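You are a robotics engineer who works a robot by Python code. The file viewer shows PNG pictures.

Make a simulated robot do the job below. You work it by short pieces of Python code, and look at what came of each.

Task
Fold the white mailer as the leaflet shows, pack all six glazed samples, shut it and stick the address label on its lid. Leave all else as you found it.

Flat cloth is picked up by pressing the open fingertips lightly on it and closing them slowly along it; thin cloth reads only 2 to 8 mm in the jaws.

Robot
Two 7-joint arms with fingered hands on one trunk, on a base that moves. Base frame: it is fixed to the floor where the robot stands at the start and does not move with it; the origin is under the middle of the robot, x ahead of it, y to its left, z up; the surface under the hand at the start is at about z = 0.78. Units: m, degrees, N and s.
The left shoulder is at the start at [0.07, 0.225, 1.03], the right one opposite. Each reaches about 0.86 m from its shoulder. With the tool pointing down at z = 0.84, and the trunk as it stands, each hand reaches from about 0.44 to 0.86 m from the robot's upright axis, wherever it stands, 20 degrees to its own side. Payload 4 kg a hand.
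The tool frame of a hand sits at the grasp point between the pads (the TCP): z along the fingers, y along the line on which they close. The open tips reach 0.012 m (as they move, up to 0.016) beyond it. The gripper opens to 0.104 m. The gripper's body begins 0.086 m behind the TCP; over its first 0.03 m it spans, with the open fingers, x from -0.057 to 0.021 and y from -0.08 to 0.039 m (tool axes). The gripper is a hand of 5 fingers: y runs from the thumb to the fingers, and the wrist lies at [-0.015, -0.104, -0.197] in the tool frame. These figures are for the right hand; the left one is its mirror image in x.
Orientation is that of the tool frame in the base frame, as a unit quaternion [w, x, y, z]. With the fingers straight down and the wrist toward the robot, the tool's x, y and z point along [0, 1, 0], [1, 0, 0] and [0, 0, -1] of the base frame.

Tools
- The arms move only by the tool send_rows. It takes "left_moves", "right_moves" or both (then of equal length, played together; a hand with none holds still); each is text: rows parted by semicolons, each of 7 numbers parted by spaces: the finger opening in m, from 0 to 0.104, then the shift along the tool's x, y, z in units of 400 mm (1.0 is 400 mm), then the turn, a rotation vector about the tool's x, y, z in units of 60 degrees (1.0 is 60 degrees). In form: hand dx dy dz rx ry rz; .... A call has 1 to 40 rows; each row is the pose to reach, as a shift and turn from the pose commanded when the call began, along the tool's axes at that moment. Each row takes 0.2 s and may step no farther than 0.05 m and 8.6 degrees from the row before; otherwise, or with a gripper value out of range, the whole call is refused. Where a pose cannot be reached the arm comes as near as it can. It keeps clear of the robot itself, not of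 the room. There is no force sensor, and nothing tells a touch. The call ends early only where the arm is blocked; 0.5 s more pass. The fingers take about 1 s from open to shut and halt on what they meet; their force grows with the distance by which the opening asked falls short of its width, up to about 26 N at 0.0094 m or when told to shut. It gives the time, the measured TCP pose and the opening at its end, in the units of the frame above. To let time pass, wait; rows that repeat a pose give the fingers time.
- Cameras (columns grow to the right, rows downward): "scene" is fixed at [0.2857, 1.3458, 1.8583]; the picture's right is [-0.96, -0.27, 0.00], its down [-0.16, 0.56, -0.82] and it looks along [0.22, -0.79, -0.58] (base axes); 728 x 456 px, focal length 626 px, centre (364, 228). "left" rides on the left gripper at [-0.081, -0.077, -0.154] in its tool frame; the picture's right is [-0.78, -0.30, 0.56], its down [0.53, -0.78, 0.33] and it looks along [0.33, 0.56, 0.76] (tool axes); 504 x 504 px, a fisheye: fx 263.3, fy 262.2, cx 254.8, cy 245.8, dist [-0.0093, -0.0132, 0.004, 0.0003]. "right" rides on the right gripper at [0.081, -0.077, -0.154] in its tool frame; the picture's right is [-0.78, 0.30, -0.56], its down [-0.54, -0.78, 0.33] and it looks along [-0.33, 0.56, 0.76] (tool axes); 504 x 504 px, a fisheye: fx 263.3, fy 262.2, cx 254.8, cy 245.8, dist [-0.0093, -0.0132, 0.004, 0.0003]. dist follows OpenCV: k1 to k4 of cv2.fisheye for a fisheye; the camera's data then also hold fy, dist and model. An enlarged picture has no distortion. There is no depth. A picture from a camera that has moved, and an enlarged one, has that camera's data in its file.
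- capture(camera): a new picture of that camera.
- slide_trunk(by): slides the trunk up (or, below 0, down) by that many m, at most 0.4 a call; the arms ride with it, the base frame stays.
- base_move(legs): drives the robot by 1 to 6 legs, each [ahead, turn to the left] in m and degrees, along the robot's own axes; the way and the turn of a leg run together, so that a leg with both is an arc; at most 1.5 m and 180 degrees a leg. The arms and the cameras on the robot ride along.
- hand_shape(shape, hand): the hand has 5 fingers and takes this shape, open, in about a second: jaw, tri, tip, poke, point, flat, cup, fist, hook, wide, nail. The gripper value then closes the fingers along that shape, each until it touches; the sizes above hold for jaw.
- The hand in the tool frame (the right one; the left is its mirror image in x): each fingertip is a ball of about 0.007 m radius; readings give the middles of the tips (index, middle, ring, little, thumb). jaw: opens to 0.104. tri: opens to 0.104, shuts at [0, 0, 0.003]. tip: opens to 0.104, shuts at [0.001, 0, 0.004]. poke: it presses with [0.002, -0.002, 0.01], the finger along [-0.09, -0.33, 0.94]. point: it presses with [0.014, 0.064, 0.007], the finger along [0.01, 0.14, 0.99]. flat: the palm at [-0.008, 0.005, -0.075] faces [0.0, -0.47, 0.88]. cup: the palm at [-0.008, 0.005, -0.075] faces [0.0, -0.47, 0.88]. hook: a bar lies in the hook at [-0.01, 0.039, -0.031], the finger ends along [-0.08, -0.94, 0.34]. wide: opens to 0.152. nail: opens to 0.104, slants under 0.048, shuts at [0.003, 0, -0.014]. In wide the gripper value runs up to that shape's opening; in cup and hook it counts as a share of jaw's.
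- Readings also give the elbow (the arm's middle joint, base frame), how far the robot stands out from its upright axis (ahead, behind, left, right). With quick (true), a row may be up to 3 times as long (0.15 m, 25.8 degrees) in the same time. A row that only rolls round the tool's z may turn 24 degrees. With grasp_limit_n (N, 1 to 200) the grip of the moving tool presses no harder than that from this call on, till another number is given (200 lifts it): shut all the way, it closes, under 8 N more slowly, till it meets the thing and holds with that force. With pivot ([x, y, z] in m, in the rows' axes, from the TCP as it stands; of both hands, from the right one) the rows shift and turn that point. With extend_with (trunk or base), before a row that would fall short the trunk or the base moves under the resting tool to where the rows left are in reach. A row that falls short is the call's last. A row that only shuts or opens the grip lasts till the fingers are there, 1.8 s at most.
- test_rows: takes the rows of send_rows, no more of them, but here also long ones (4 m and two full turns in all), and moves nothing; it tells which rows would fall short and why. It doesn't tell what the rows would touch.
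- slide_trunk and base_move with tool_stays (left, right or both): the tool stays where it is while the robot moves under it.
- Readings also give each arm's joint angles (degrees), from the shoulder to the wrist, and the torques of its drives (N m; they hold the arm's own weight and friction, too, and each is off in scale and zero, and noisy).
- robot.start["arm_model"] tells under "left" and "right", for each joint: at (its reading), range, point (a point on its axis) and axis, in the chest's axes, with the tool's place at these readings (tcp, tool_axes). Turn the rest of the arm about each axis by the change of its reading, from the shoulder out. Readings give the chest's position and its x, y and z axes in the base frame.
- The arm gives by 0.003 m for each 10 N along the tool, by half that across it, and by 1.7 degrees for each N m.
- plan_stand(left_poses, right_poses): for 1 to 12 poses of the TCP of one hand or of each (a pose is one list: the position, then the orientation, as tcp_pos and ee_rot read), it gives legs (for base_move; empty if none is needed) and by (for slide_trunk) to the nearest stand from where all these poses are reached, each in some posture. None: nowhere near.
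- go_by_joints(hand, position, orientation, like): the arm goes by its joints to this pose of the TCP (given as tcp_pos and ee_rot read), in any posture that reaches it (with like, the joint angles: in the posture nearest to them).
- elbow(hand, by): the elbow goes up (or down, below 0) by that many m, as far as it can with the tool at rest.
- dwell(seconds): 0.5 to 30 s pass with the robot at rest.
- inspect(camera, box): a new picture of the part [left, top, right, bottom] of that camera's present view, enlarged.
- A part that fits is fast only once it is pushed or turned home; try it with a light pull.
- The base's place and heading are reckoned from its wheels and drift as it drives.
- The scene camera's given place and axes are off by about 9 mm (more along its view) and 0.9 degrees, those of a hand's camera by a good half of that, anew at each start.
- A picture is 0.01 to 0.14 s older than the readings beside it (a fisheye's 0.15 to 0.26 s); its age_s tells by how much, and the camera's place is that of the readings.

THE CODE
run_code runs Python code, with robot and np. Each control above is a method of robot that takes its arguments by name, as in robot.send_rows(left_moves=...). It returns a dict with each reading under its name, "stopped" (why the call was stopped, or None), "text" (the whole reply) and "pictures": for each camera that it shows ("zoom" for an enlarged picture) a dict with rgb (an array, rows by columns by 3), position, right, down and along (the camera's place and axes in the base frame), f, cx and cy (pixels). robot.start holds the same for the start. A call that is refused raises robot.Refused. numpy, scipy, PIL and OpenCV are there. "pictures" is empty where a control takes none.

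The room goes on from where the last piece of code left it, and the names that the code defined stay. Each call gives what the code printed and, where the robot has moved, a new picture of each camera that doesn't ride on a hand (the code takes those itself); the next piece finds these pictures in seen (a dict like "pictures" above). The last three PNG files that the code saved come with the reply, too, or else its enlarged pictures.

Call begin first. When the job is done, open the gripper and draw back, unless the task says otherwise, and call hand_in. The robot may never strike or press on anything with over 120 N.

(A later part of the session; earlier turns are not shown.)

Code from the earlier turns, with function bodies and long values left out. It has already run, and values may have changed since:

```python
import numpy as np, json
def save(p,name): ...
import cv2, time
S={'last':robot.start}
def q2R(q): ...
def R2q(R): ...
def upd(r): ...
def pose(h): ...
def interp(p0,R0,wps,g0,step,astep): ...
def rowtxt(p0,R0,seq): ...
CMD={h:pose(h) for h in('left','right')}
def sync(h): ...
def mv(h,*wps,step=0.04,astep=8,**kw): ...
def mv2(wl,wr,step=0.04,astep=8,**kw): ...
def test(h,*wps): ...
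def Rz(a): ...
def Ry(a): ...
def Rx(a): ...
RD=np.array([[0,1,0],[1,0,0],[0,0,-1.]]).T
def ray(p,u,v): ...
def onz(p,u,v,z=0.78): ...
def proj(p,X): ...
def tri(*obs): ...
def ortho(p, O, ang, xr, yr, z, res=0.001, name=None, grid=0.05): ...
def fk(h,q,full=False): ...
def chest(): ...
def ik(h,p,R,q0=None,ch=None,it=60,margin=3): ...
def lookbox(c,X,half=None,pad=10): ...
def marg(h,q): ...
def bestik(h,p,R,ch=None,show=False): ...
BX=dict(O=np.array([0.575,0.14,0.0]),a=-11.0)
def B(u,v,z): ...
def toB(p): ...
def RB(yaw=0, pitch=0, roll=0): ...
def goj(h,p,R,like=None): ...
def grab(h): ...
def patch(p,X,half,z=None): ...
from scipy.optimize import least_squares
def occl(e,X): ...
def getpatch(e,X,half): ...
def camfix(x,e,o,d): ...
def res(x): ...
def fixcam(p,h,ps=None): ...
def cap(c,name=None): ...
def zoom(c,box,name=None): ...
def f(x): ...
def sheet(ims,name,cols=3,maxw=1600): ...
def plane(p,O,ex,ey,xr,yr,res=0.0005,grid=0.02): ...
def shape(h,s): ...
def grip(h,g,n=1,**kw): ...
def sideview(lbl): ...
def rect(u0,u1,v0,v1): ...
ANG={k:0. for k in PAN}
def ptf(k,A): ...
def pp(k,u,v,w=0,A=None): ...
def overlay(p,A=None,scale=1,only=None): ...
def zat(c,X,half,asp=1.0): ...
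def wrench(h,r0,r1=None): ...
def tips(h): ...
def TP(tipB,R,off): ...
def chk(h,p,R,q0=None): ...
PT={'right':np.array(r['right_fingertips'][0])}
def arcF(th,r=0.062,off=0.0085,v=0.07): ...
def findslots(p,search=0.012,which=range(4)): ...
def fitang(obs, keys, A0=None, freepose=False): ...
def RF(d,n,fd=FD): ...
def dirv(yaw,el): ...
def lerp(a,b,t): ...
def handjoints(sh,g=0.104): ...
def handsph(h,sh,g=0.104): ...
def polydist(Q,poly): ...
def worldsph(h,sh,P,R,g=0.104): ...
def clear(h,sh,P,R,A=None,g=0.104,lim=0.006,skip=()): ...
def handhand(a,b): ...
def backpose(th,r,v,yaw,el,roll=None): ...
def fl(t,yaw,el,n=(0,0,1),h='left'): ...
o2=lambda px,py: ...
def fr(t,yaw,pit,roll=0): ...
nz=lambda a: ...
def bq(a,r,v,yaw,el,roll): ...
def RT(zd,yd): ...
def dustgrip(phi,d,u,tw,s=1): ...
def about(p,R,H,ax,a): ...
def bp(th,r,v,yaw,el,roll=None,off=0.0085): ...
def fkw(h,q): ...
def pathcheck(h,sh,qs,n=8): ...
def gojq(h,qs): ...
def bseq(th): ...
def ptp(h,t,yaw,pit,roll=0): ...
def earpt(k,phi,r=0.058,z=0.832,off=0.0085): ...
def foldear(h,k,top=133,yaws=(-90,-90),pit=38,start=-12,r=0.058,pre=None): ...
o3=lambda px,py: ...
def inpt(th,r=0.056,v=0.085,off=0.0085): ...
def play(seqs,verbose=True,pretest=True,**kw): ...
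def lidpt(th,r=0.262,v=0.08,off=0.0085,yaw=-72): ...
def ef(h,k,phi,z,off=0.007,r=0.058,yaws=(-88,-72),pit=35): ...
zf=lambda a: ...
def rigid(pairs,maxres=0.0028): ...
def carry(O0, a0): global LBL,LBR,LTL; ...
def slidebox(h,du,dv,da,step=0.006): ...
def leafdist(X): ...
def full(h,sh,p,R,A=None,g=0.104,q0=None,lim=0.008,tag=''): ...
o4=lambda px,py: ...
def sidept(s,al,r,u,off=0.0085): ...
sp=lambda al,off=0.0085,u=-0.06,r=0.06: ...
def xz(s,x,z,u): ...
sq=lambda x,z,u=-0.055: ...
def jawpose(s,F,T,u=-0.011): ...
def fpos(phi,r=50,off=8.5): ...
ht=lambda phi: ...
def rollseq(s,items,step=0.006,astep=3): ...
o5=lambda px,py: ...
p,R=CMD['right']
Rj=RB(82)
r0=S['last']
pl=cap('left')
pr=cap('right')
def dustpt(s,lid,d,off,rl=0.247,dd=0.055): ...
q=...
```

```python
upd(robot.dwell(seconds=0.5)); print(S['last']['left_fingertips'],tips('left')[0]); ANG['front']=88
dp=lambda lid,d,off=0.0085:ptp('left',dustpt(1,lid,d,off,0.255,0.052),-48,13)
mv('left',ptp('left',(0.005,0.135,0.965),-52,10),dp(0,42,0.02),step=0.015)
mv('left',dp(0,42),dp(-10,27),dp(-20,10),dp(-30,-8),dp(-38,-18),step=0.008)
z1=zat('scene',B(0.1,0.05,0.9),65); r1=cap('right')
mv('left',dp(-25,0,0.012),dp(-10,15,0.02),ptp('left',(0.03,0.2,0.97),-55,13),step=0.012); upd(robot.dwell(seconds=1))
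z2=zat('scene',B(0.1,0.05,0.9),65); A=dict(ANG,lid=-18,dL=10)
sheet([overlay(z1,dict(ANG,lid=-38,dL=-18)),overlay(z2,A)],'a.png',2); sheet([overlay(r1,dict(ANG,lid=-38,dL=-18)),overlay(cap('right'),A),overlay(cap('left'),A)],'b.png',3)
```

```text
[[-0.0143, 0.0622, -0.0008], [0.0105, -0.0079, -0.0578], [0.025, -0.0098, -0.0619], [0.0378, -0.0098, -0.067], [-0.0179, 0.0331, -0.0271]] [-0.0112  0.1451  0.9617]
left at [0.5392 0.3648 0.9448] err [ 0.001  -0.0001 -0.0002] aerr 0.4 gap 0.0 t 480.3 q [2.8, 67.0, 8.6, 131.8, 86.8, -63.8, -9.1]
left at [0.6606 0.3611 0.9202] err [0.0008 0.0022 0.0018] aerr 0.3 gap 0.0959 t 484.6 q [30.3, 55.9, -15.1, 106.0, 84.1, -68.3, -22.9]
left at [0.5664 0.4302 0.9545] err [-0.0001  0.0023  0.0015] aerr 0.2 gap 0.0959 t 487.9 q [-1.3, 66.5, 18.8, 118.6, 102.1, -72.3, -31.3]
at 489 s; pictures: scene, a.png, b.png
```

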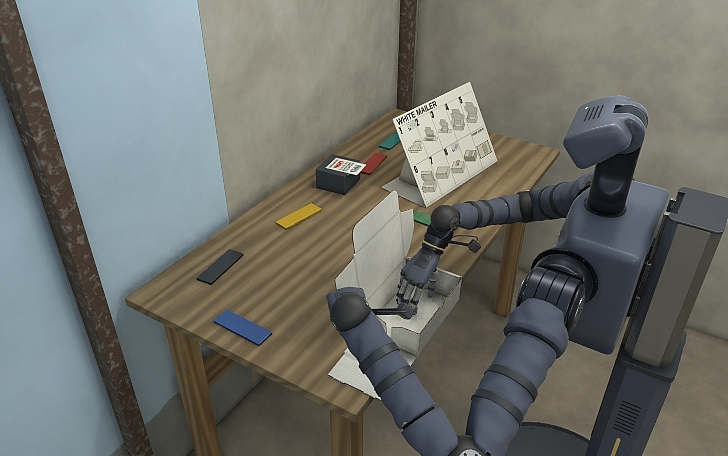

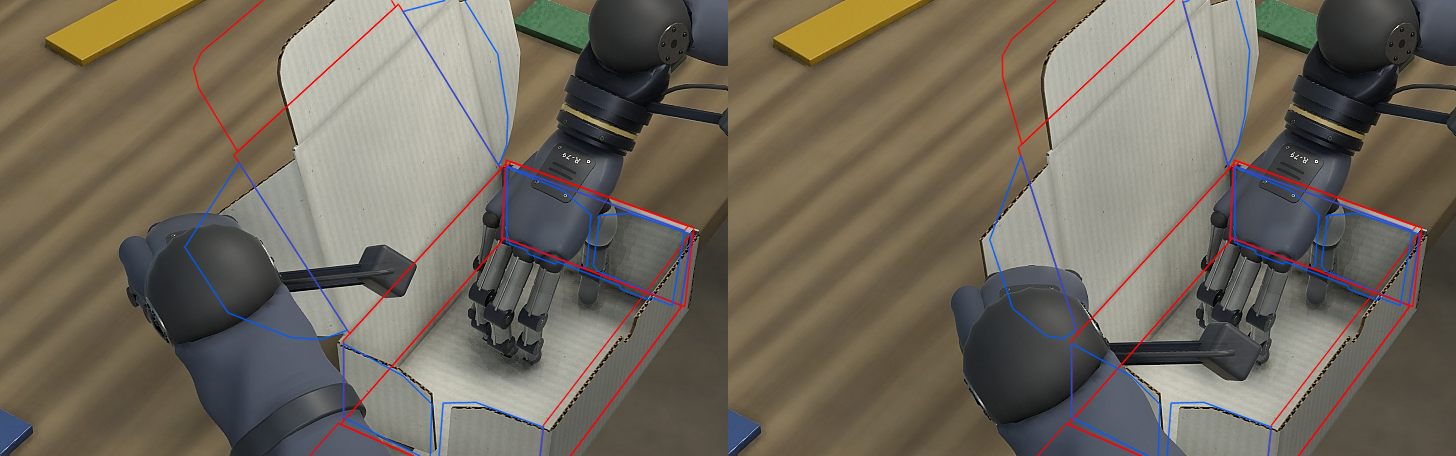

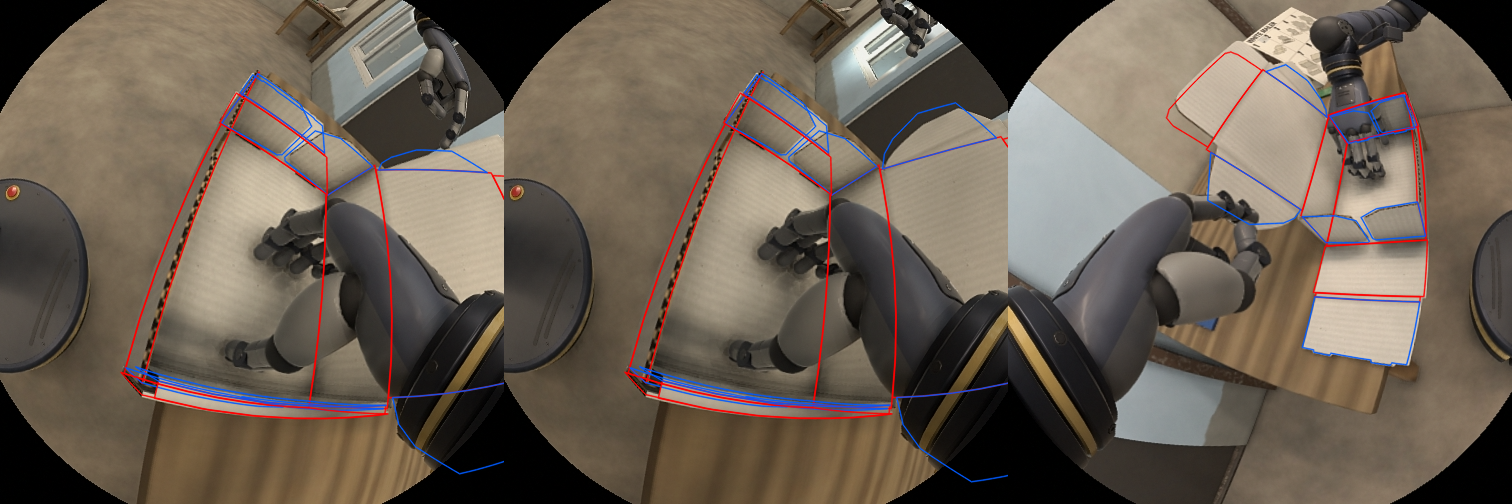

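```python
ANG.update(lid=-8,dL=-12,eFL=89,eBL=86); PT['left']=np.array(S['last']['left_fingertips'][0]); print(PT['left'])
sp=lambda al,off=0.0085,u=-0.06,r=0.06:ptp('left',sidept(1,al,r,u,off),-28,58)
W=[ptp('left',(0.02,0.25,0.90),-65,35),ptp('left',(-0.06,0.27,0.85),-58,52),ptp('left',(-0.115,0.24,0.825),-48,58),ptp('left',(-0.115,0.21,0.775),-36,58),sp(0,0.025,-0.105)]
q=None
for w in W+[sp(0,0.025,-0.064),sp(45),sp(90)]: q=full('left','point',*w,q0=q)
mv('left',*W,step=0.03,astep=6)
mv('left',sp(0,0.025,-0.064),sp(0,0.012,-0.062),step=0.008); p1=cap('left')
mv('left',*[sp(a,0.01) for a in range(5,46,5)],step=0.008)
zs=zat('scene',B(0.0,0.12,0.83),55)
sheet([overlay(p1,scale=1.5),overlay(zs,dict(ANG,sL=45))],'a.png',2)
```

```text
[-0.0138  0.0627  0.0001]
 [ -5  47  22  96 116 -82 -71] m33 leaf 747 armtab 132 {}
 [-20  28  37  93 123 -88 -87] m26 leaf 784 armtab 86 {}
 [-29  11  44 101 122 -88 -94] m27 leaf 774 armtab 165 {'table': ('litP', 61)}
 [ -32   -2   42  101  118  -80 -105] m21 leaf 745 armtab 205 {'table': ('idxD', 58)}
 [ -36   -7   36  104  119  -70 -113] m15 leaf 716 armtab 217 {'table': ('idxD', 47)}
 [ -31   -5   33  102  117  -65 -111] m18 leaf 700 armtab 176 {'table': ('idxD', 6), 'sL': ('idxM', 7)}
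 [ -36   -4   31  116  115  -59 -101] m18 leaf 689 armtab 172 {'table': ('ringP', 33)}
 [ -40   -4   24  123  113  -51 -101] m18 leaf 654 armtab 173 {'table': ('ringM', 47), 'eFL': ('idxD', 4)}
left at [0.4272 0.4123 0.7049] err [ 0.0018 -0.002  -0.0005] aerr 0.2 gap 0.0959 t 492.8 q [-40.7, 1.3, 27.3, 102.9, 129.8, -61.6, -119.6]
left at [0.4675 0.403  0.7181] err [ 0.0007  0.0002 -0.0003] aerr 0.3 gap 0.0959 t 494.8 q [-37.5, 6.5, 23.0, 104.4, 130.7, -53.7, -117.2]
left at [0.4672 0.3933 0.7655] err [ 0.0013  0.0011 -0.0002] aerr 0.4 gap 0.0959 t 497.1 q [-41.2, 7.9, 22.7, 114.9, 129.1, -47.5, -110.9]
at 497 s; pictures: scene, a.png
```

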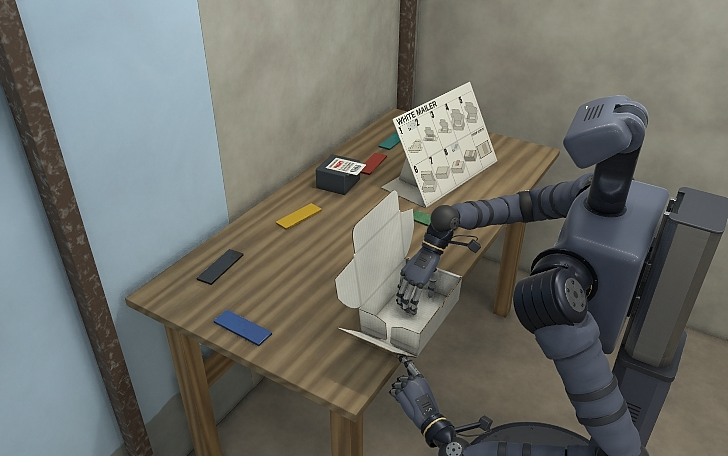

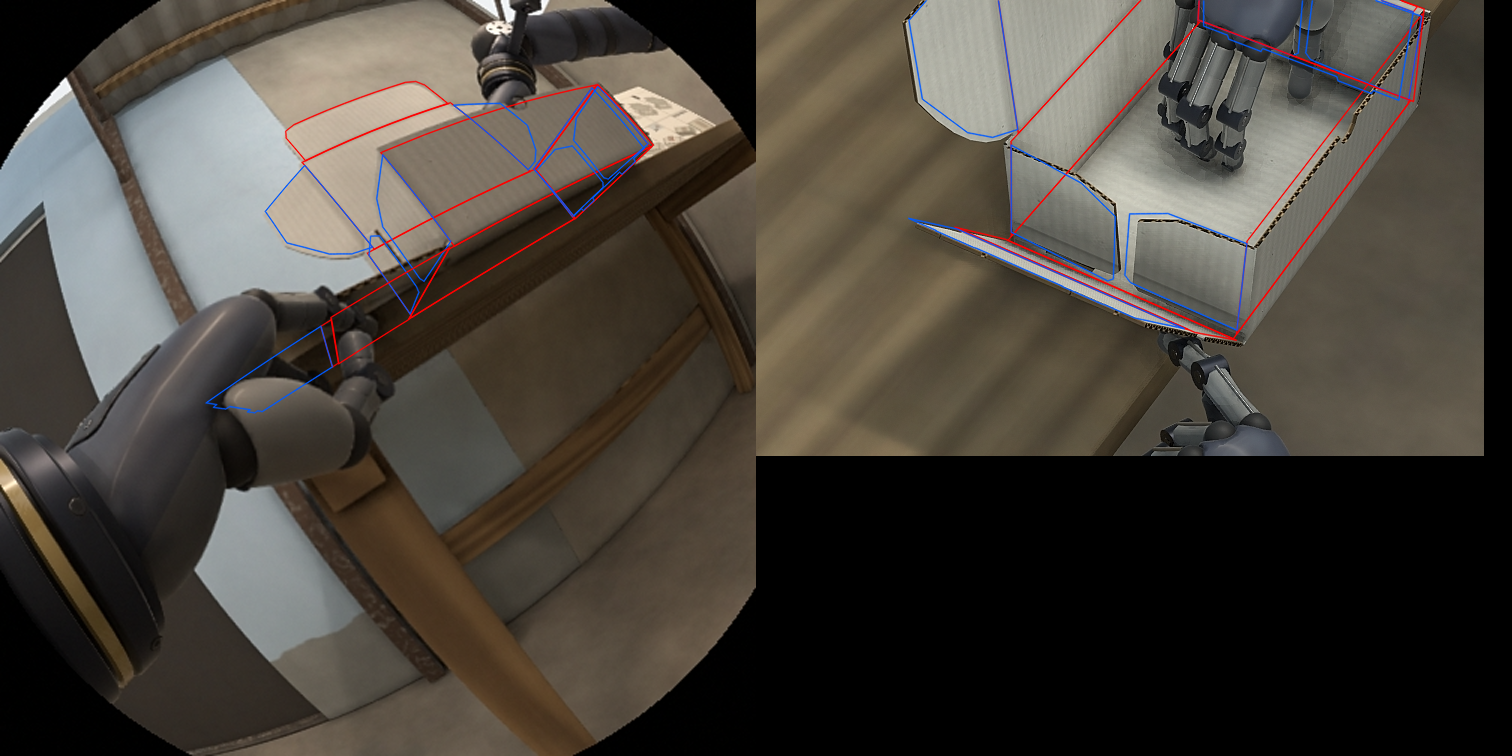

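```python
mv('left',*[sp(a,0.009,-0.06) for a in range(50,71,5)],*[sp(a,0.008,-0.058) for a in range(75,91,5)],step=0.008); r1=zat('right',B(0,0.12,0.85),90)
sq=lambda x,z,u=-0.055:ptp('left',xz(1,x,z,u),-28,56)
mv('left',sq(-13,75),sq(-15,100),sq(-12,124),sq(2,126),sq(16,121),step=0.007); r2=zat('right',B(0,0.12,0.85),90)
mv('left',sq(29,110),sq(36,97),sq(36,86),step=0.006); z2=zat('scene',B(0.0,0.1,0.85),45)
sheet([r1,r2,z2],'a.png',3)
```

```text
left at [0.4575 0.352  0.7917] err [0.0007 0.0004 0.0013] aerr 0.3 gap 0.0 t 499.4 q [-44.3, 8.9, 15.7, 122.6, 128.0, -38.3, -111.8]
left at [0.4528 0.3298 0.8533] err [0.0009 0.0008 0.0007] aerr 0.6 gap 0.0959 t 503.3 q [-48.7, 18.2, 11.2, 137.2, 121.7, -21.6, -100.6]
left at [0.4481 0.309  0.8186] err [ 0.0015 -0.0007  0.001 ] aerr 0.8 gap 0.0959 t 505.4 q [-46.2, 11.7, 7.5, 131.7, 120.3, -26.3, -106.9]
at 506 s; pictures: scene, a.png
```

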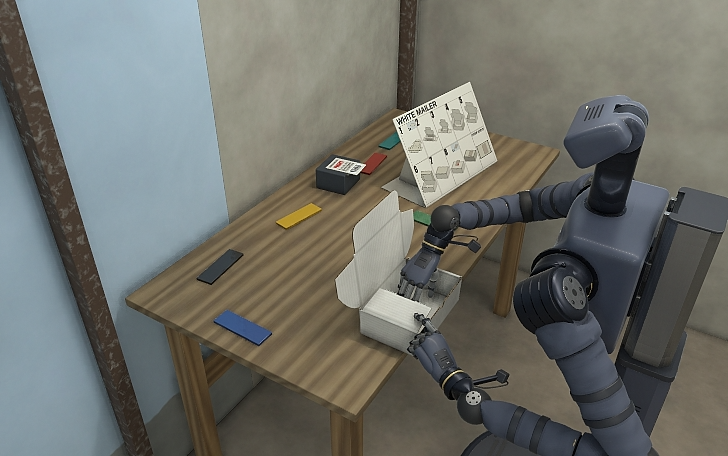

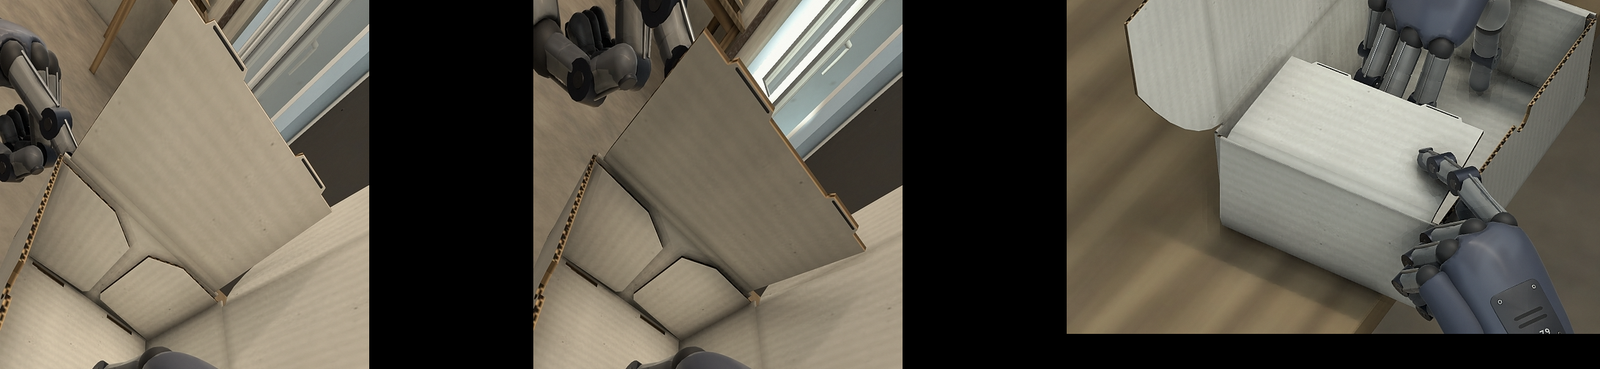

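```python
mv('left',sq(35,100),sq(26,114),sq(10,124),sq(-15,126),sq(-40,120),sq(-62,112),sq(-72,108,-0.09),step=0.01)
mv('left',ptp('left',(-0.10,0.25,0.885),-50,55),ptp('left',(-0.04,0.28,0.915),-75,52),step=0.03,astep=6)
shape('left','jaw'); upd(robot.dwell(seconds=0.5))
p,R,g=jawpose(1,(-75,122),(-123,53)); grip('left',g,2,verbose=False,grasp_limit_n=200); mv('left',(p,R),step=0.02,astep=5)
l0=overlay(cap('left'),dict(ANG,sL=58,spL=26,iL=26),1.0)
rollseq(1,[((-45,123),(-93,54)),((0,126),(-48,57)),((25,122),(-23,53)),(fpos(55),(-8.5,ht(55)))],step=0.008)
r1=cap('right')
rollseq(1,[(fpos(f),(-8,ht(f))) for f in(65,75,88,100)]); r2=cap('right')
sheet([l0,r1,r2],'a.png',3)
```

```text
left at [0.4416 0.4229 0.8401] err [-0.0001 -0.0002  0.0005] aerr 0.5 gap 0.0959 t 509.8 q [-53.1, 13.6, 30.2, 129.1, 134.3, -41.8, -103.5]
left at [0.5449 0.4966 0.8656] err [ 0.0019 -0.0004 -0.0001] aerr 0.4 gap 0.0959 t 512.0 q [-11.4, 53.2, 17.2, 82.9, 143.3, -90.3, -91.9]
left at [0.5441 0.3968 0.8733] err [0.0024 0.0006 0.0006] aerr 0.2 gap 0.0717 t 516.3 q [7.7, 47.4, -1.2, 83.7, 139.4, -92.9, -87.4]
left at [0.5124 0.2864 0.8705] err [0.0013 0.0004 0.0015] aerr 0.4 gap 0.0712 t 519.9 q [7.6, 40.5, -8.6, 97.3, 132.1, -77.6, -83.1]
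left at [0.509  0.2774 0.849 ] err [ 0.0004  0.0006 -0.0003] aerr 0.4 gap 0.0533 t 522.6 q [16.8, 49.0, -19.3, 108.9, 110.6, -71.2, -64.8]
at 523 s; pictures: scene, a.png
```

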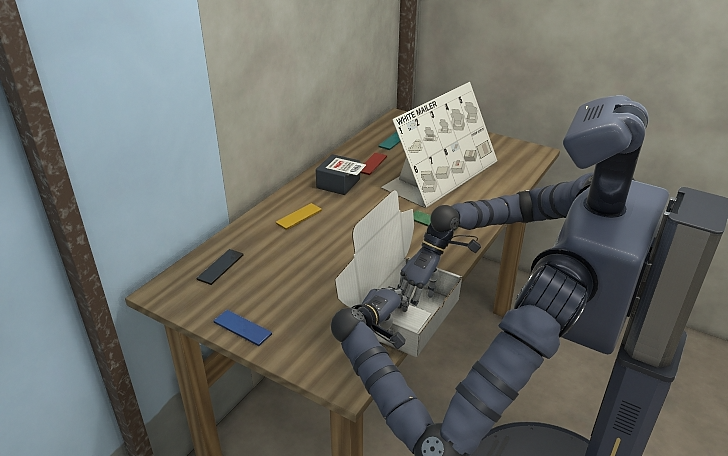

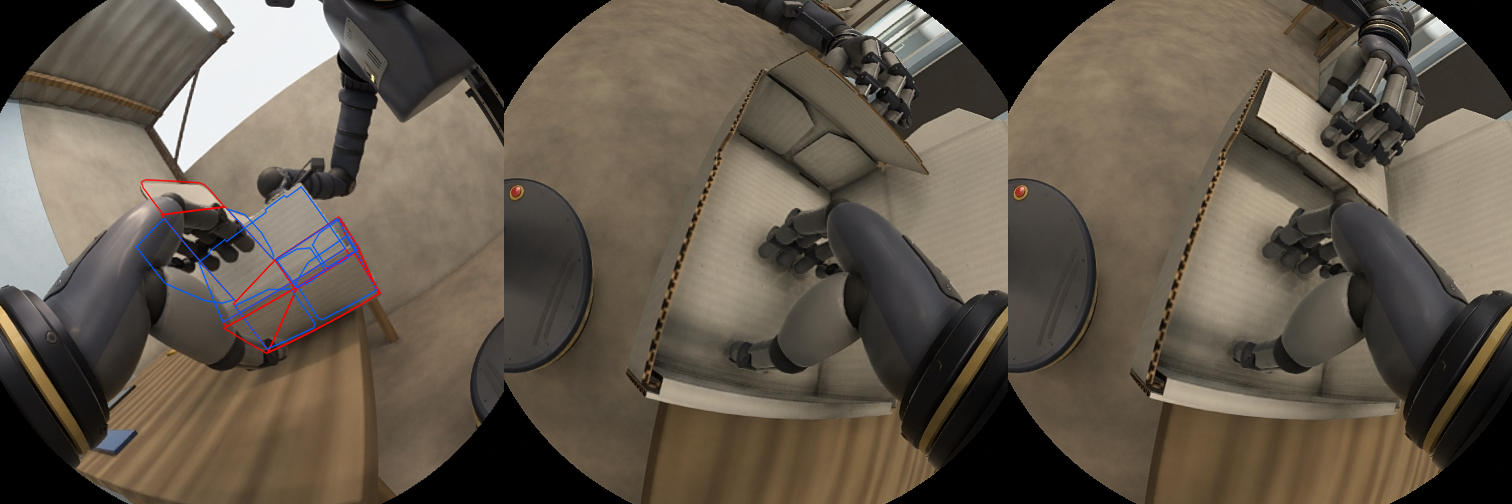

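```python
rollseq(1,[(fpos(f),(-8,ht(f))) for f in(112,125,138,150,163)]); r1=zat('right',B(0,0.11,0.80),60)
p0,R0=CMD['left']; p0=p0+Rz(BX['a'])@[0,0.005,0.002]
mv('left',(p0,R0,0.0),(None,None),(None,None)); T=tips('left')[4]
for a in(3,6,9,12):
    if S['last']['left_finger_gap']<0.012: break
    mv('left',about(p0,R0,T,(-1,0,0),a),(None,None),astep=1.5,verbose=False); t=tips('left'); print(a,S['last']['left_finger_gap'],t[0],t[4],toB(pose('left')[0]-CMD['left'][0]+BX['O']))
sheet([r1,zat('right',B(0,0.11,0.80),60)],'a.png',2)
```

```text
left at [0.5126 0.287  0.8191] err [ 0.0009 -0.0012  0.0005] aerr 0.4 gap 0.0326 t 525.5 q [31.9, 49.6, -35.6, 115.0, 86.3, -79.4, -44.3]
left at [0.5135 0.2943 0.8193] err [ 0.0004  0.0013 -0.0013] aerr 0.4 gap 0.0169 t 528.0 q [31.5, 50.5, -35.0, 115.1, 86.9, -79.4, -44.9]
3 0.0096 [-0.0155  0.1087  0.8181] [-0.0109  0.1261  0.8188] [ 0.0014  0.0018 -0.0009]
at 529 s; pictures: scene, a.png
```

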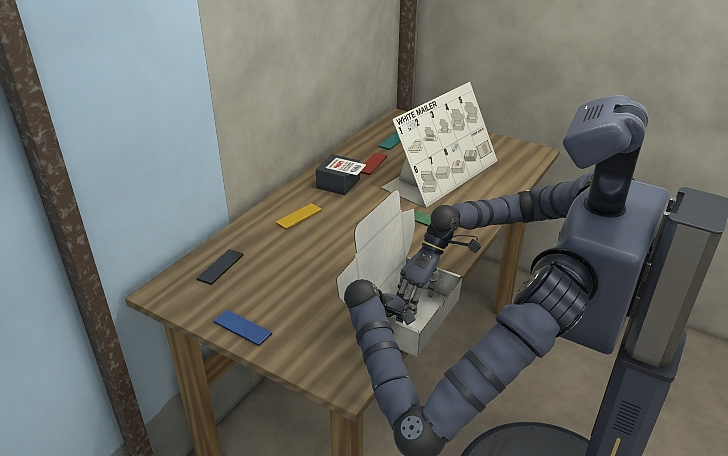

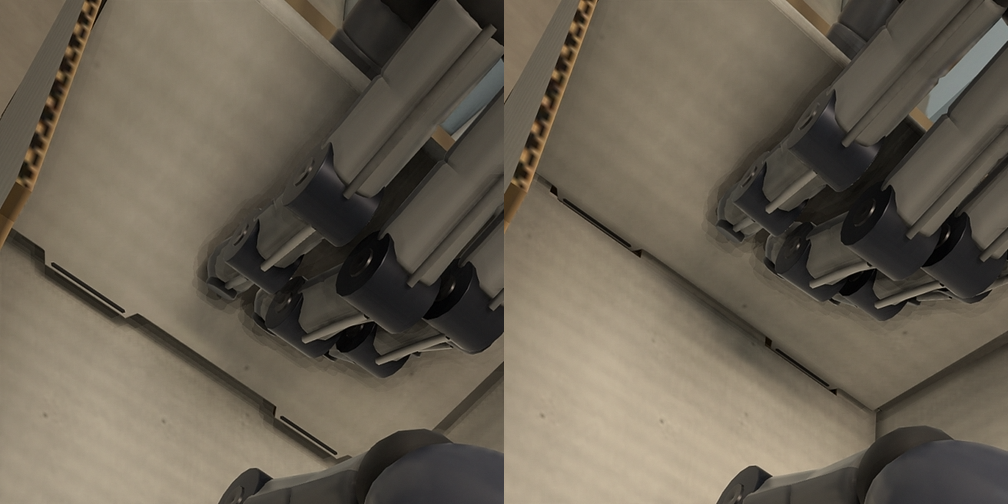

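```python
mv('left',about(p0,R0,T,(-1,0,0),-1),(None,None),astep=1.5)
grip('left',0.02,3); grip('left',0.036,3,verbose=False)
p,R=CMD['left']; mv('left',(p+[0,0,0.075],R),step=0.015); upd(robot.dwell(seconds=1))
ANG.update(sL=90,spL=90,iL=90,eFL=90,eBL=90)
sheet([zat('right',B(0,0.11,0.80),60),zat('left',B(0,-0.11,0.80),60),overlay(cap('left'))],'a.png',3)
```

```text
left at [0.5147 0.2956 0.8193] err [ 0.0016  0.0026 -0.0011] aerr 0.4 gap 0.0099 t 530.3 q [32.1, 50.4, -35.6, 115.2, 86.1, -80.1, -44.1]
left at [0.5134 0.293  0.8221] err [0.0003 0.     0.0017] aerr 0.6 gap 0.0211 t 532.1 q [32.3, 50.2, -35.6, 115.4, 86.0, -80.1, -43.7]
left at [0.5125 0.2929 0.8971] err [-0.0006 -0.0001  0.0017] aerr 0.6 gap 0.0349 t 534.9 q [41.2, 50.3, -32.7, 118.4, 92.4, -87.4, -36.1]
at 536 s; pictures: scene, a.png
```

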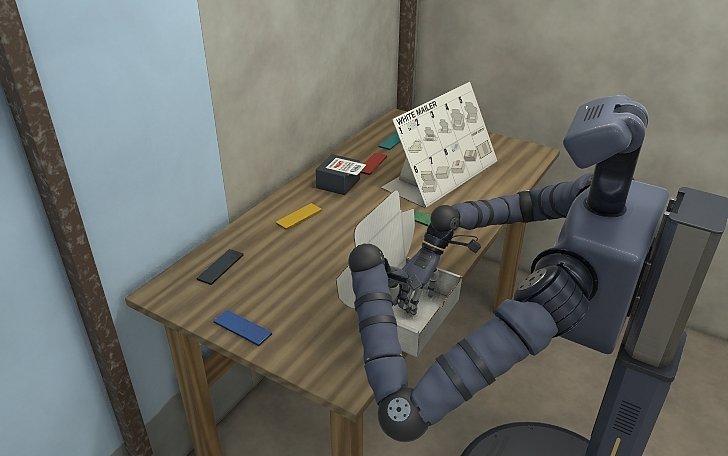

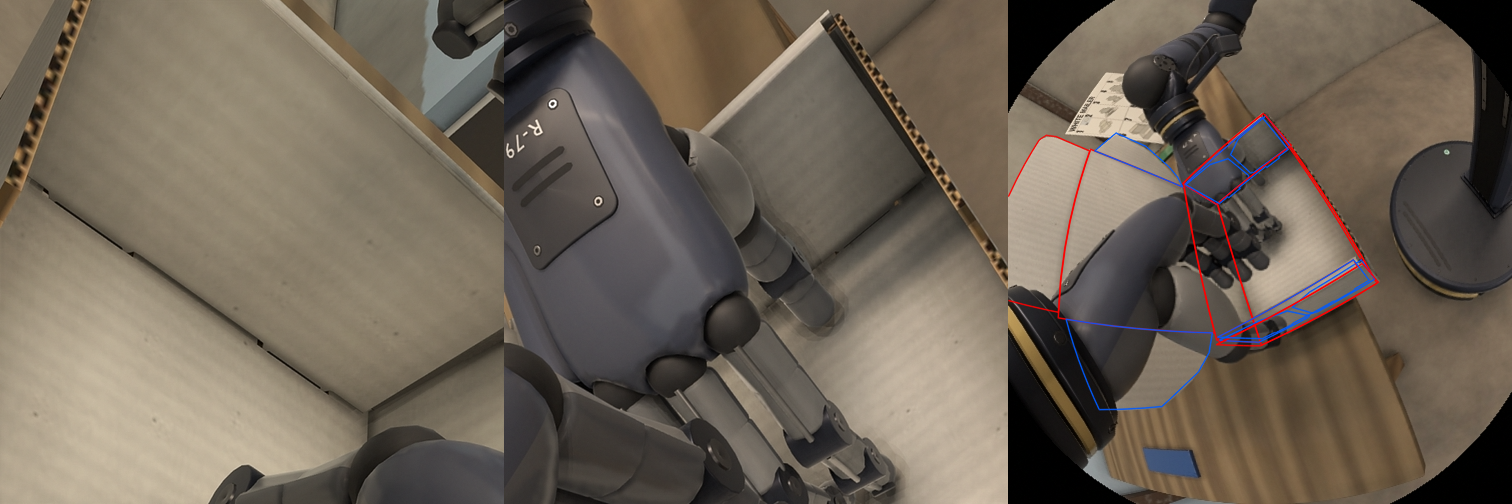

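```python
p,R=CMD['right']; mv('right',(p+[0,0,0.012],R),(B(-0.008,-0.045,0.905),R),(B(-0.011,-0.119,0.905),RB(90),0.04),(None,None),(None,None),step=0.02,verbose=False)
upd(robot.dwell(seconds=0.5)); pl=cap('left');pr=cap('right'); sheet([overlay(pl,scale=1.5),overlay(pr,scale=1.5)],'a.png',2)
mv2([(B(-0.011,0.119,0.895),RB(-90),0.04),(B(-0.011,0.119,0.835),RB(-90))],[(B(-0.011,-0.119,0.895),RB(90)),(B(-0.011,-0.119,0.835),RB(90))],step=0.015)
play({h:[(*CMD[h],0.0)] for h in('left','right')},grasp_limit_n=6)
d=Rz(BX['a'])@[0.09,0,0]; mv2([(CMD['left'][0]+d,None)],[(CMD['right'][0]+d,None)],step=0.008); BX['O']=BX['O']+d
play({h:[(*CMD[h],0.04)]*3 for h in('left','right')},verbose=False)
mv2([(B(-0.011,0.119,0.91),RB(-90)),(B(-0.04,0.17,0.96),RB(-60))],[(B(-0.011,-0.119,0.91),RB(90)),(B(-0.04,-0.17,0.96),RB(60))],step=0.025)
upd(robot.dwell(seconds=0.5)); pl=cap('left');pr=cap('right'); sheet([overlay(pl,scale=1.5),overlay(pr,scale=1.5)],'b.png',2)
```

```text
left at [0.515  0.2964 0.8354] err [0.0012 0.0009 0.0004] aerr 0.3 gap 0.039 t 541.2 q [32.9, 51.0, -34.1, 115.9, 88.3, -80.8, -43.5]
right at [0.4517 0.0668 0.8339] err [ 0.0016  0.0006 -0.0011] aerr 0.2 gap 0.0402 t 541.2 q [47.7, 39.1, -54.5, 114.8, 80.4, -74.5, -28.9]
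left at [0.5144 0.2957 0.8354] err [0.0006 0.0002 0.0004] aerr 0.3 gap 0.0057 t 543.7 q [32.9, 51.0, -34.1, 116.0, 88.4, -80.8, -43.6]
right at [0.4509 0.0668 0.8335] err [ 0.0008  0.0006 -0.0015] aerr 0.1 gap 0.0092 t 543.7 q [47.8, 39.0, -54.6, 114.7, 80.4, -74.6, -29.0]
left at [0.6015 0.2707 0.8357] err [ 0.001  -0.0007  0.0007] aerr 0.4 gap 0.005 t 546.6 q [44.2, 40.8, -37.6, 95.4, 87.3, -86.0, -52.1]
right at [0.5376 0.0425 0.834 ] err [ 0.0008  0.0004 -0.001 ] aerr 0.2 gap 0.009 t 546.6 q [55.1, 31.5, -55.3, 93.9, 85.1, -76.5, -41.1]
left at [0.5853 0.3294 0.9609] err [-0.0009  0.0011  0.0009] aerr 0.4 gap 0.039 t 550.2 q [46.7, 55.1, -26.3, 114.8, 87.1, -85.9, -14.2]
right at [ 0.4974 -0.0007  0.9603] err [ 0.0022 -0.0014  0.0003] aerr 0.3 gap 0.0401 t 550.2 q [61.8, 44.0, -46.8, 115.9, 79.5, -81.3, 1.0]
at 551 s; pictures: scene, a.png, b.png
```

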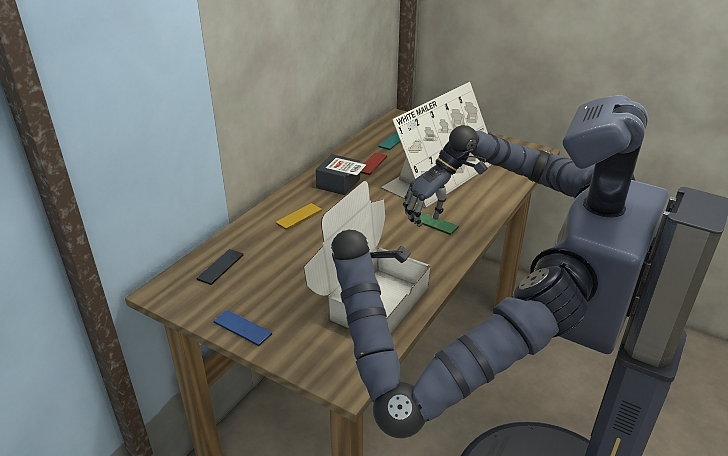

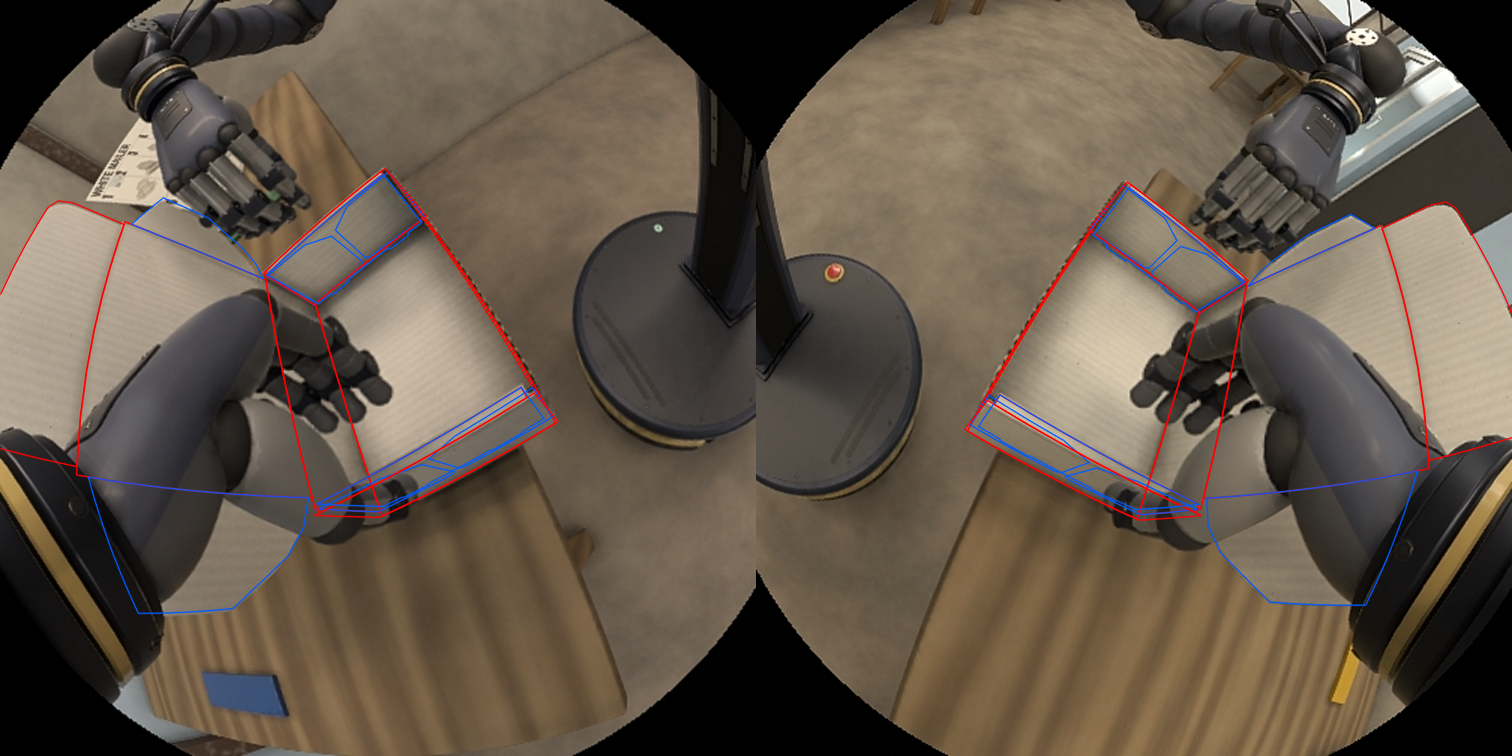

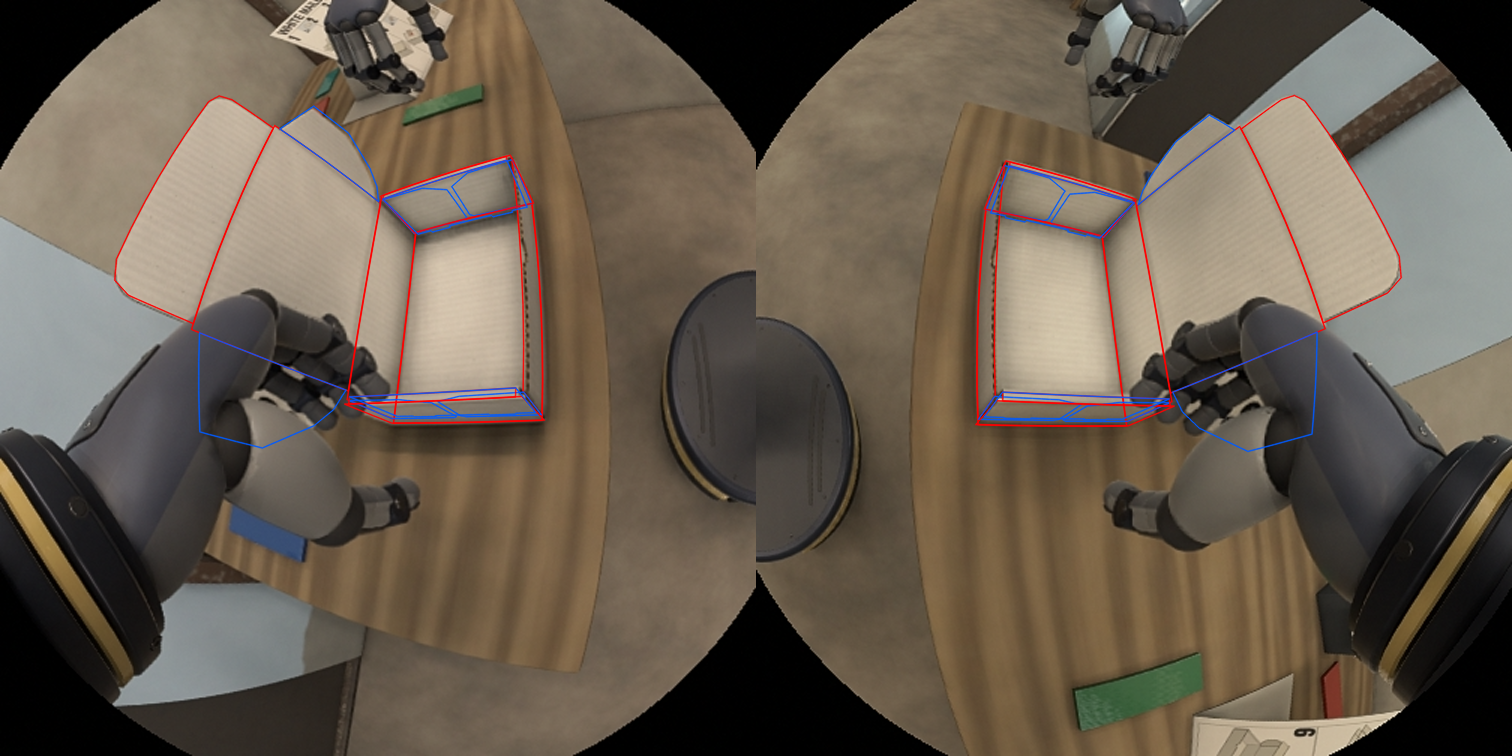

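```python
from scipy.optimize import minimize
ZT=0.781
def cmask(im,c):
    h=cv2.cvtColor(np.asarray(im).astype('uint8'),cv2.COLOR_RGB2HSV).astype(int); H,Sa,V=h[...,0],h[...,1],h[...,2]
    if c=='blue': m=(H>98)&(H<125)&(Sa>85)
    if c=='green': m=(H>45)&(H<85)&(Sa>60)
    if c=='teal': m=(H>70)&(H<100)&(Sa>70)
    if c=='yellow': m=(H>16)&(H<30)&(Sa>175)
    if c=='red': m=((H<8)|(H>172))&(Sa>120)
    if c=='black': m=(Sa<60)&(V<110)
    m=cv2.morphologyEx(m.astype('uint8'),cv2.MORPH_CLOSE,np.ones((5,5),'uint8')); return cv2.morphologyEx(m,cv2.MORPH_OPEN,np.ones((3,3),'uint8'))
def tilecorn(x,y,a,L,W,T,z=ZT): return np.array([np.array([x,y,z])+Rz(a)@[i*L/2,j*W/2,k*T] for i in(-1,1) for j in(-1,1) for k in(0,1)])
def fittile(p,c,X,dims=(0.15,0.05,0.008),free=False,z=ZT):
    m=cmask(p['rgb'],c); n,lab,st,cen=cv2.connectedComponentsWithStats(m); uv=proj(p,np.array([X[0],X[1],z+0.004]))[0]
    k=min([i for i in range(1,n) if st[i,4]>300],key=lambda i:np.linalg.norm(cen[i]-uv))
    cnt=max(cv2.findContours((lab==k).astype('uint8'),cv2.RETR_EXTERNAL,cv2.CHAIN_APPROX_NONE)[0],key=len)[:,0,:].astype(float)+0.5
    cnt=cnt[::max(1,len(cnt)//150)]; G3=np.array([onz(p,u,v,z+0.004)[:2] for u,v in cnt]); (cx,cy),(w,h),a=cv2.minAreaRect(G3.astype('float32')); a=a if w>h else a+90
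    def f(x):
        d=tuple(x[3:]) if free else dims; hull=cv2.convexHull(proj(p,tilecorn(x[0],x[1],x[2],*d,z)).astype('float32'))
        return np.array([cv2.pointPolygonTest(hull,(float(u),float(v)),True) for u,v in cnt])-0.5
    x0=np.array([cx,cy,a]+(list(dims) if free else [])); eps=np.array([1e-4,1e-4,0.05]+[1e-4]*(3 if free else 0))
    s=least_squares(f,x0,jac=lambda x:np.stack([(f(x+e)-f(x-e))/(2*e.sum()) for e in np.diag(eps)],1),loss='cauchy',x_scale=eps)
    x=s.x; x[2]=(x[2]+90)%180-90; im=np.asarray(p['rgb']).copy()
    cv2.polylines(im,[np.round(cv2.convexHull(proj(p,tilecorn(*x[:3],*(x[3:] if free else dims),z)).astype('float32'))-0.5).astype('int32')],True,(255,0,255),1)
    print(c,x,'med px %.1f'%np.median(np.abs(s.fun))); return x,im
sc=cap('scene'); TL={}; ims=[]
for n,(u,v) in dict(blue=(243,327),black=(220,266),yellow=(299,215),red=(374,162),teal=(390,141),green=(440,224)).items():
    z=zoom('scene',[u-40,v-25,u+40,v+25]); x,im=fittile(z,n,onz(sc,u,v,0.785),free=n in('blue','black','yellow')); TL[n]=x[:3]; ims.append(im); print('   box frame',toB([x[0],x[1],0]),x[2]-BX['a'])
sheet(ims,'a.png',3)
z=zat('right',np.r_[TL['green'][:2],0.785],70); x,im=fittile(z,'green',TL['green'],free=True); save({'rgb':im},'b.png')
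```

```text
blue [  0.8858   0.3422 -17.3162   0.1503   0.0492   0.0073] med px 0.2
   box frame [0.245  0.2636 0.    ] -1.7971392044095502
black [ 1.0552  0.1268 79.5666  0.1508  0.0501  0.0021] med px 0.3
   box frame [0.4658 0.1013 0.    ] 95.08567405926453
yellow [ 0.9299 -0.1691 62.4339  0.15    0.0494  0.0067] med px 0.2
   box frame [ 0.4242 -0.2174  0.    ] 77.95298436173871
red [ 0.7993 -0.5663 80.6898] med px 2.1
   box frame [ 0.4047 -0.635   0.    ] 96.20886423138191
teal [ 0.7671 -0.7688 73.9436] med px 0.8
   box frame [ 0.4279 -0.8388  0.    ] 89.46264589494379
green [  0.5154  -0.2529 -18.1815] med px 2.2
   box frame [ 0.0473 -0.409   0.    ] -2.662491896989284
green [  0.5193  -0.2555 -19.4829   0.1513   0.0493   0.0025] med px 0.2
at 551 s; pictures: a.png, b.png
```

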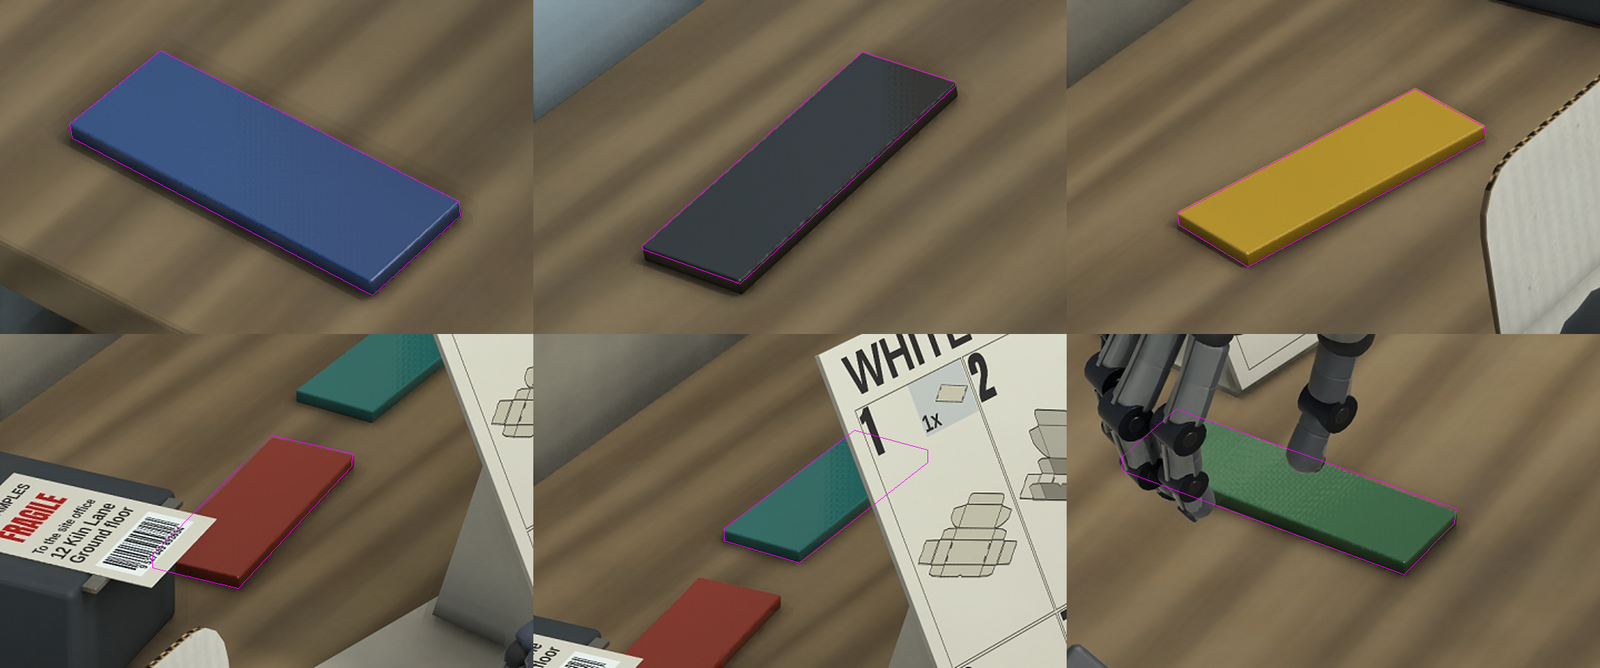

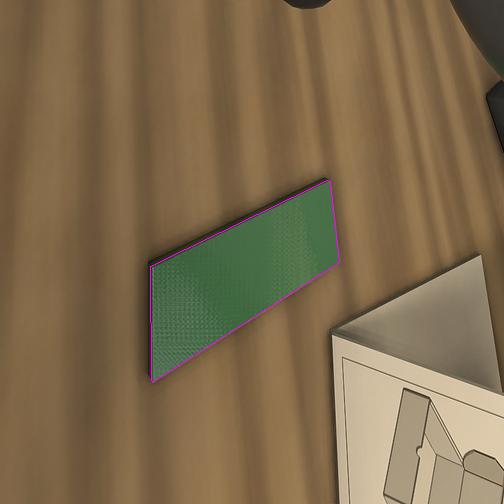

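```python
def Rw(yaw): return Rz(yaw)@RD
def refine(h,c,name=None,z=ZT):
    upd(robot.dwell(seconds=0.5)); p=zat(h,np.r_[TL[c][:2],z+0.007],105)
    x,im=fittile(p,c,TL[c],dims=(0.1495,0.0495,0.003),z=z+0.005); 
    if name: save({'rgb':im},name)
    return x
def graspose(h,c,yaw,z):
    x=TL[c]; a=x[2]+90; a=a+180*np.round((yaw+BX['a']-a)/180); R=Rw(a)
    return np.array([x[0],x[1],z])+R@[0.002 if h=='right' else -0.002,0,0],R
TL['green']=x[:3]
for z in(0.87,0.792): full('right','jaw',*graspose('right','green',90,z),g=0.07)
mv('right',(B(0.0,-0.3,0.95),RB(75),0.07),graspose('right','green',90,0.93),graspose('right','green',90,0.87),step=0.03)
TL['green']=refine('right','green','a.png')
```

```text
[ 64  51 -52  65 105 -90 -78] m24 leaf 89 armtab 212 {}
 [ 56  48 -50  60 101 -86 -84] m29 leaf 56 armtab 158 {'table': ('midD', 0)}
right at [ 0.519  -0.2573  0.8691] err [ 0.0016 -0.0024 -0.0009] aerr 0.2 gap 0.0683 t 553.5 q [59.4, 48.0, -41.8, 63.4, 97.6, -94.8, -77.4]
green [  0.5137  -0.2482 -19.6813] med px 0.4
at 554 s; pictures: scene, a.png
```

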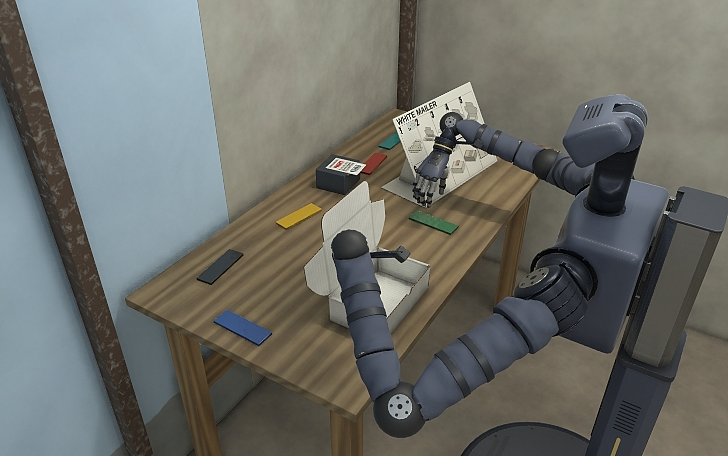

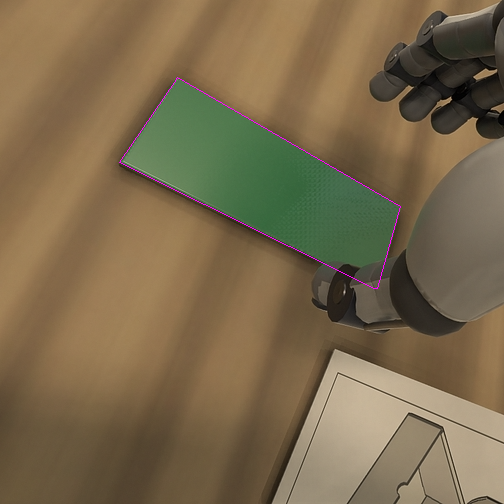

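```python
mv('right',graspose('right','green',90,0.85),graspose('right','green',90,0.802),step=0.015,verbose=False); mv('right',graspose('right','green',90,0.7905),step=0.004); print(tips('right'))
grip('right',0.0,grasp_limit_n=15); print(tips('right'))
mv('right',graspose('right','green',90,0.822),step=0.006); upd(robot.dwell(seconds=1)); print(S['last']['right_finger_gap'],tips('right'))
sheet([cap('right'),zat('scene',np.r_[TL['green'][:2],0.81],22)],'a.png',2)
```

```text
right at [ 0.5127 -0.2471  0.792 ] err [0.0009 0.0005 0.0015] aerr 0.2 gap 0.0678 t 556.4 q [52.5, 47.4, -44.3, 62.6, 97.8, -86.9, -82.3]
[[ 0.0405 -0.3628  0.7876]
 [ 0.0571 -0.3632  0.7879]
 [ 0.0731 -0.3635  0.7922]
 [ 0.0884 -0.3633  0.8049]
 [ 0.0398 -0.447   0.7887]]
right at [ 0.5126 -0.2473  0.792 ] err [0.0008 0.0003 0.0015] aerr 0.2 gap 0.0517 t 557.3 q [52.5, 47.4, -44.2, 62.4, 97.9, -87.0, -82.4]
[[ 0.0394 -0.3711  0.7884]
 [ 0.0569 -0.3737  0.7886]
 [ 0.0726 -0.3739  0.7921]
 [ 0.0873 -0.3787  0.8044]
 [ 0.0417 -0.4372  0.7886]]
right at [ 0.5112 -0.2477  0.8221] err [-0.0006 -0.0001  0.0001] aerr 0.2 gap 0.0112 t 559.0 q [54.2, 48.8, -43.3, 65.5, 98.2, -89.3, -79.1]
0.0 [[ 0.0358 -0.4007  0.8174]
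 [ 0.0534 -0.4021  0.8189]
 [ 0.0695 -0.4032  0.8214]
 [ 0.0842 -0.4017  0.8332]
 [ 0.0427 -0.4056  0.8199]]
at 560 s; pictures: scene, a.png
```

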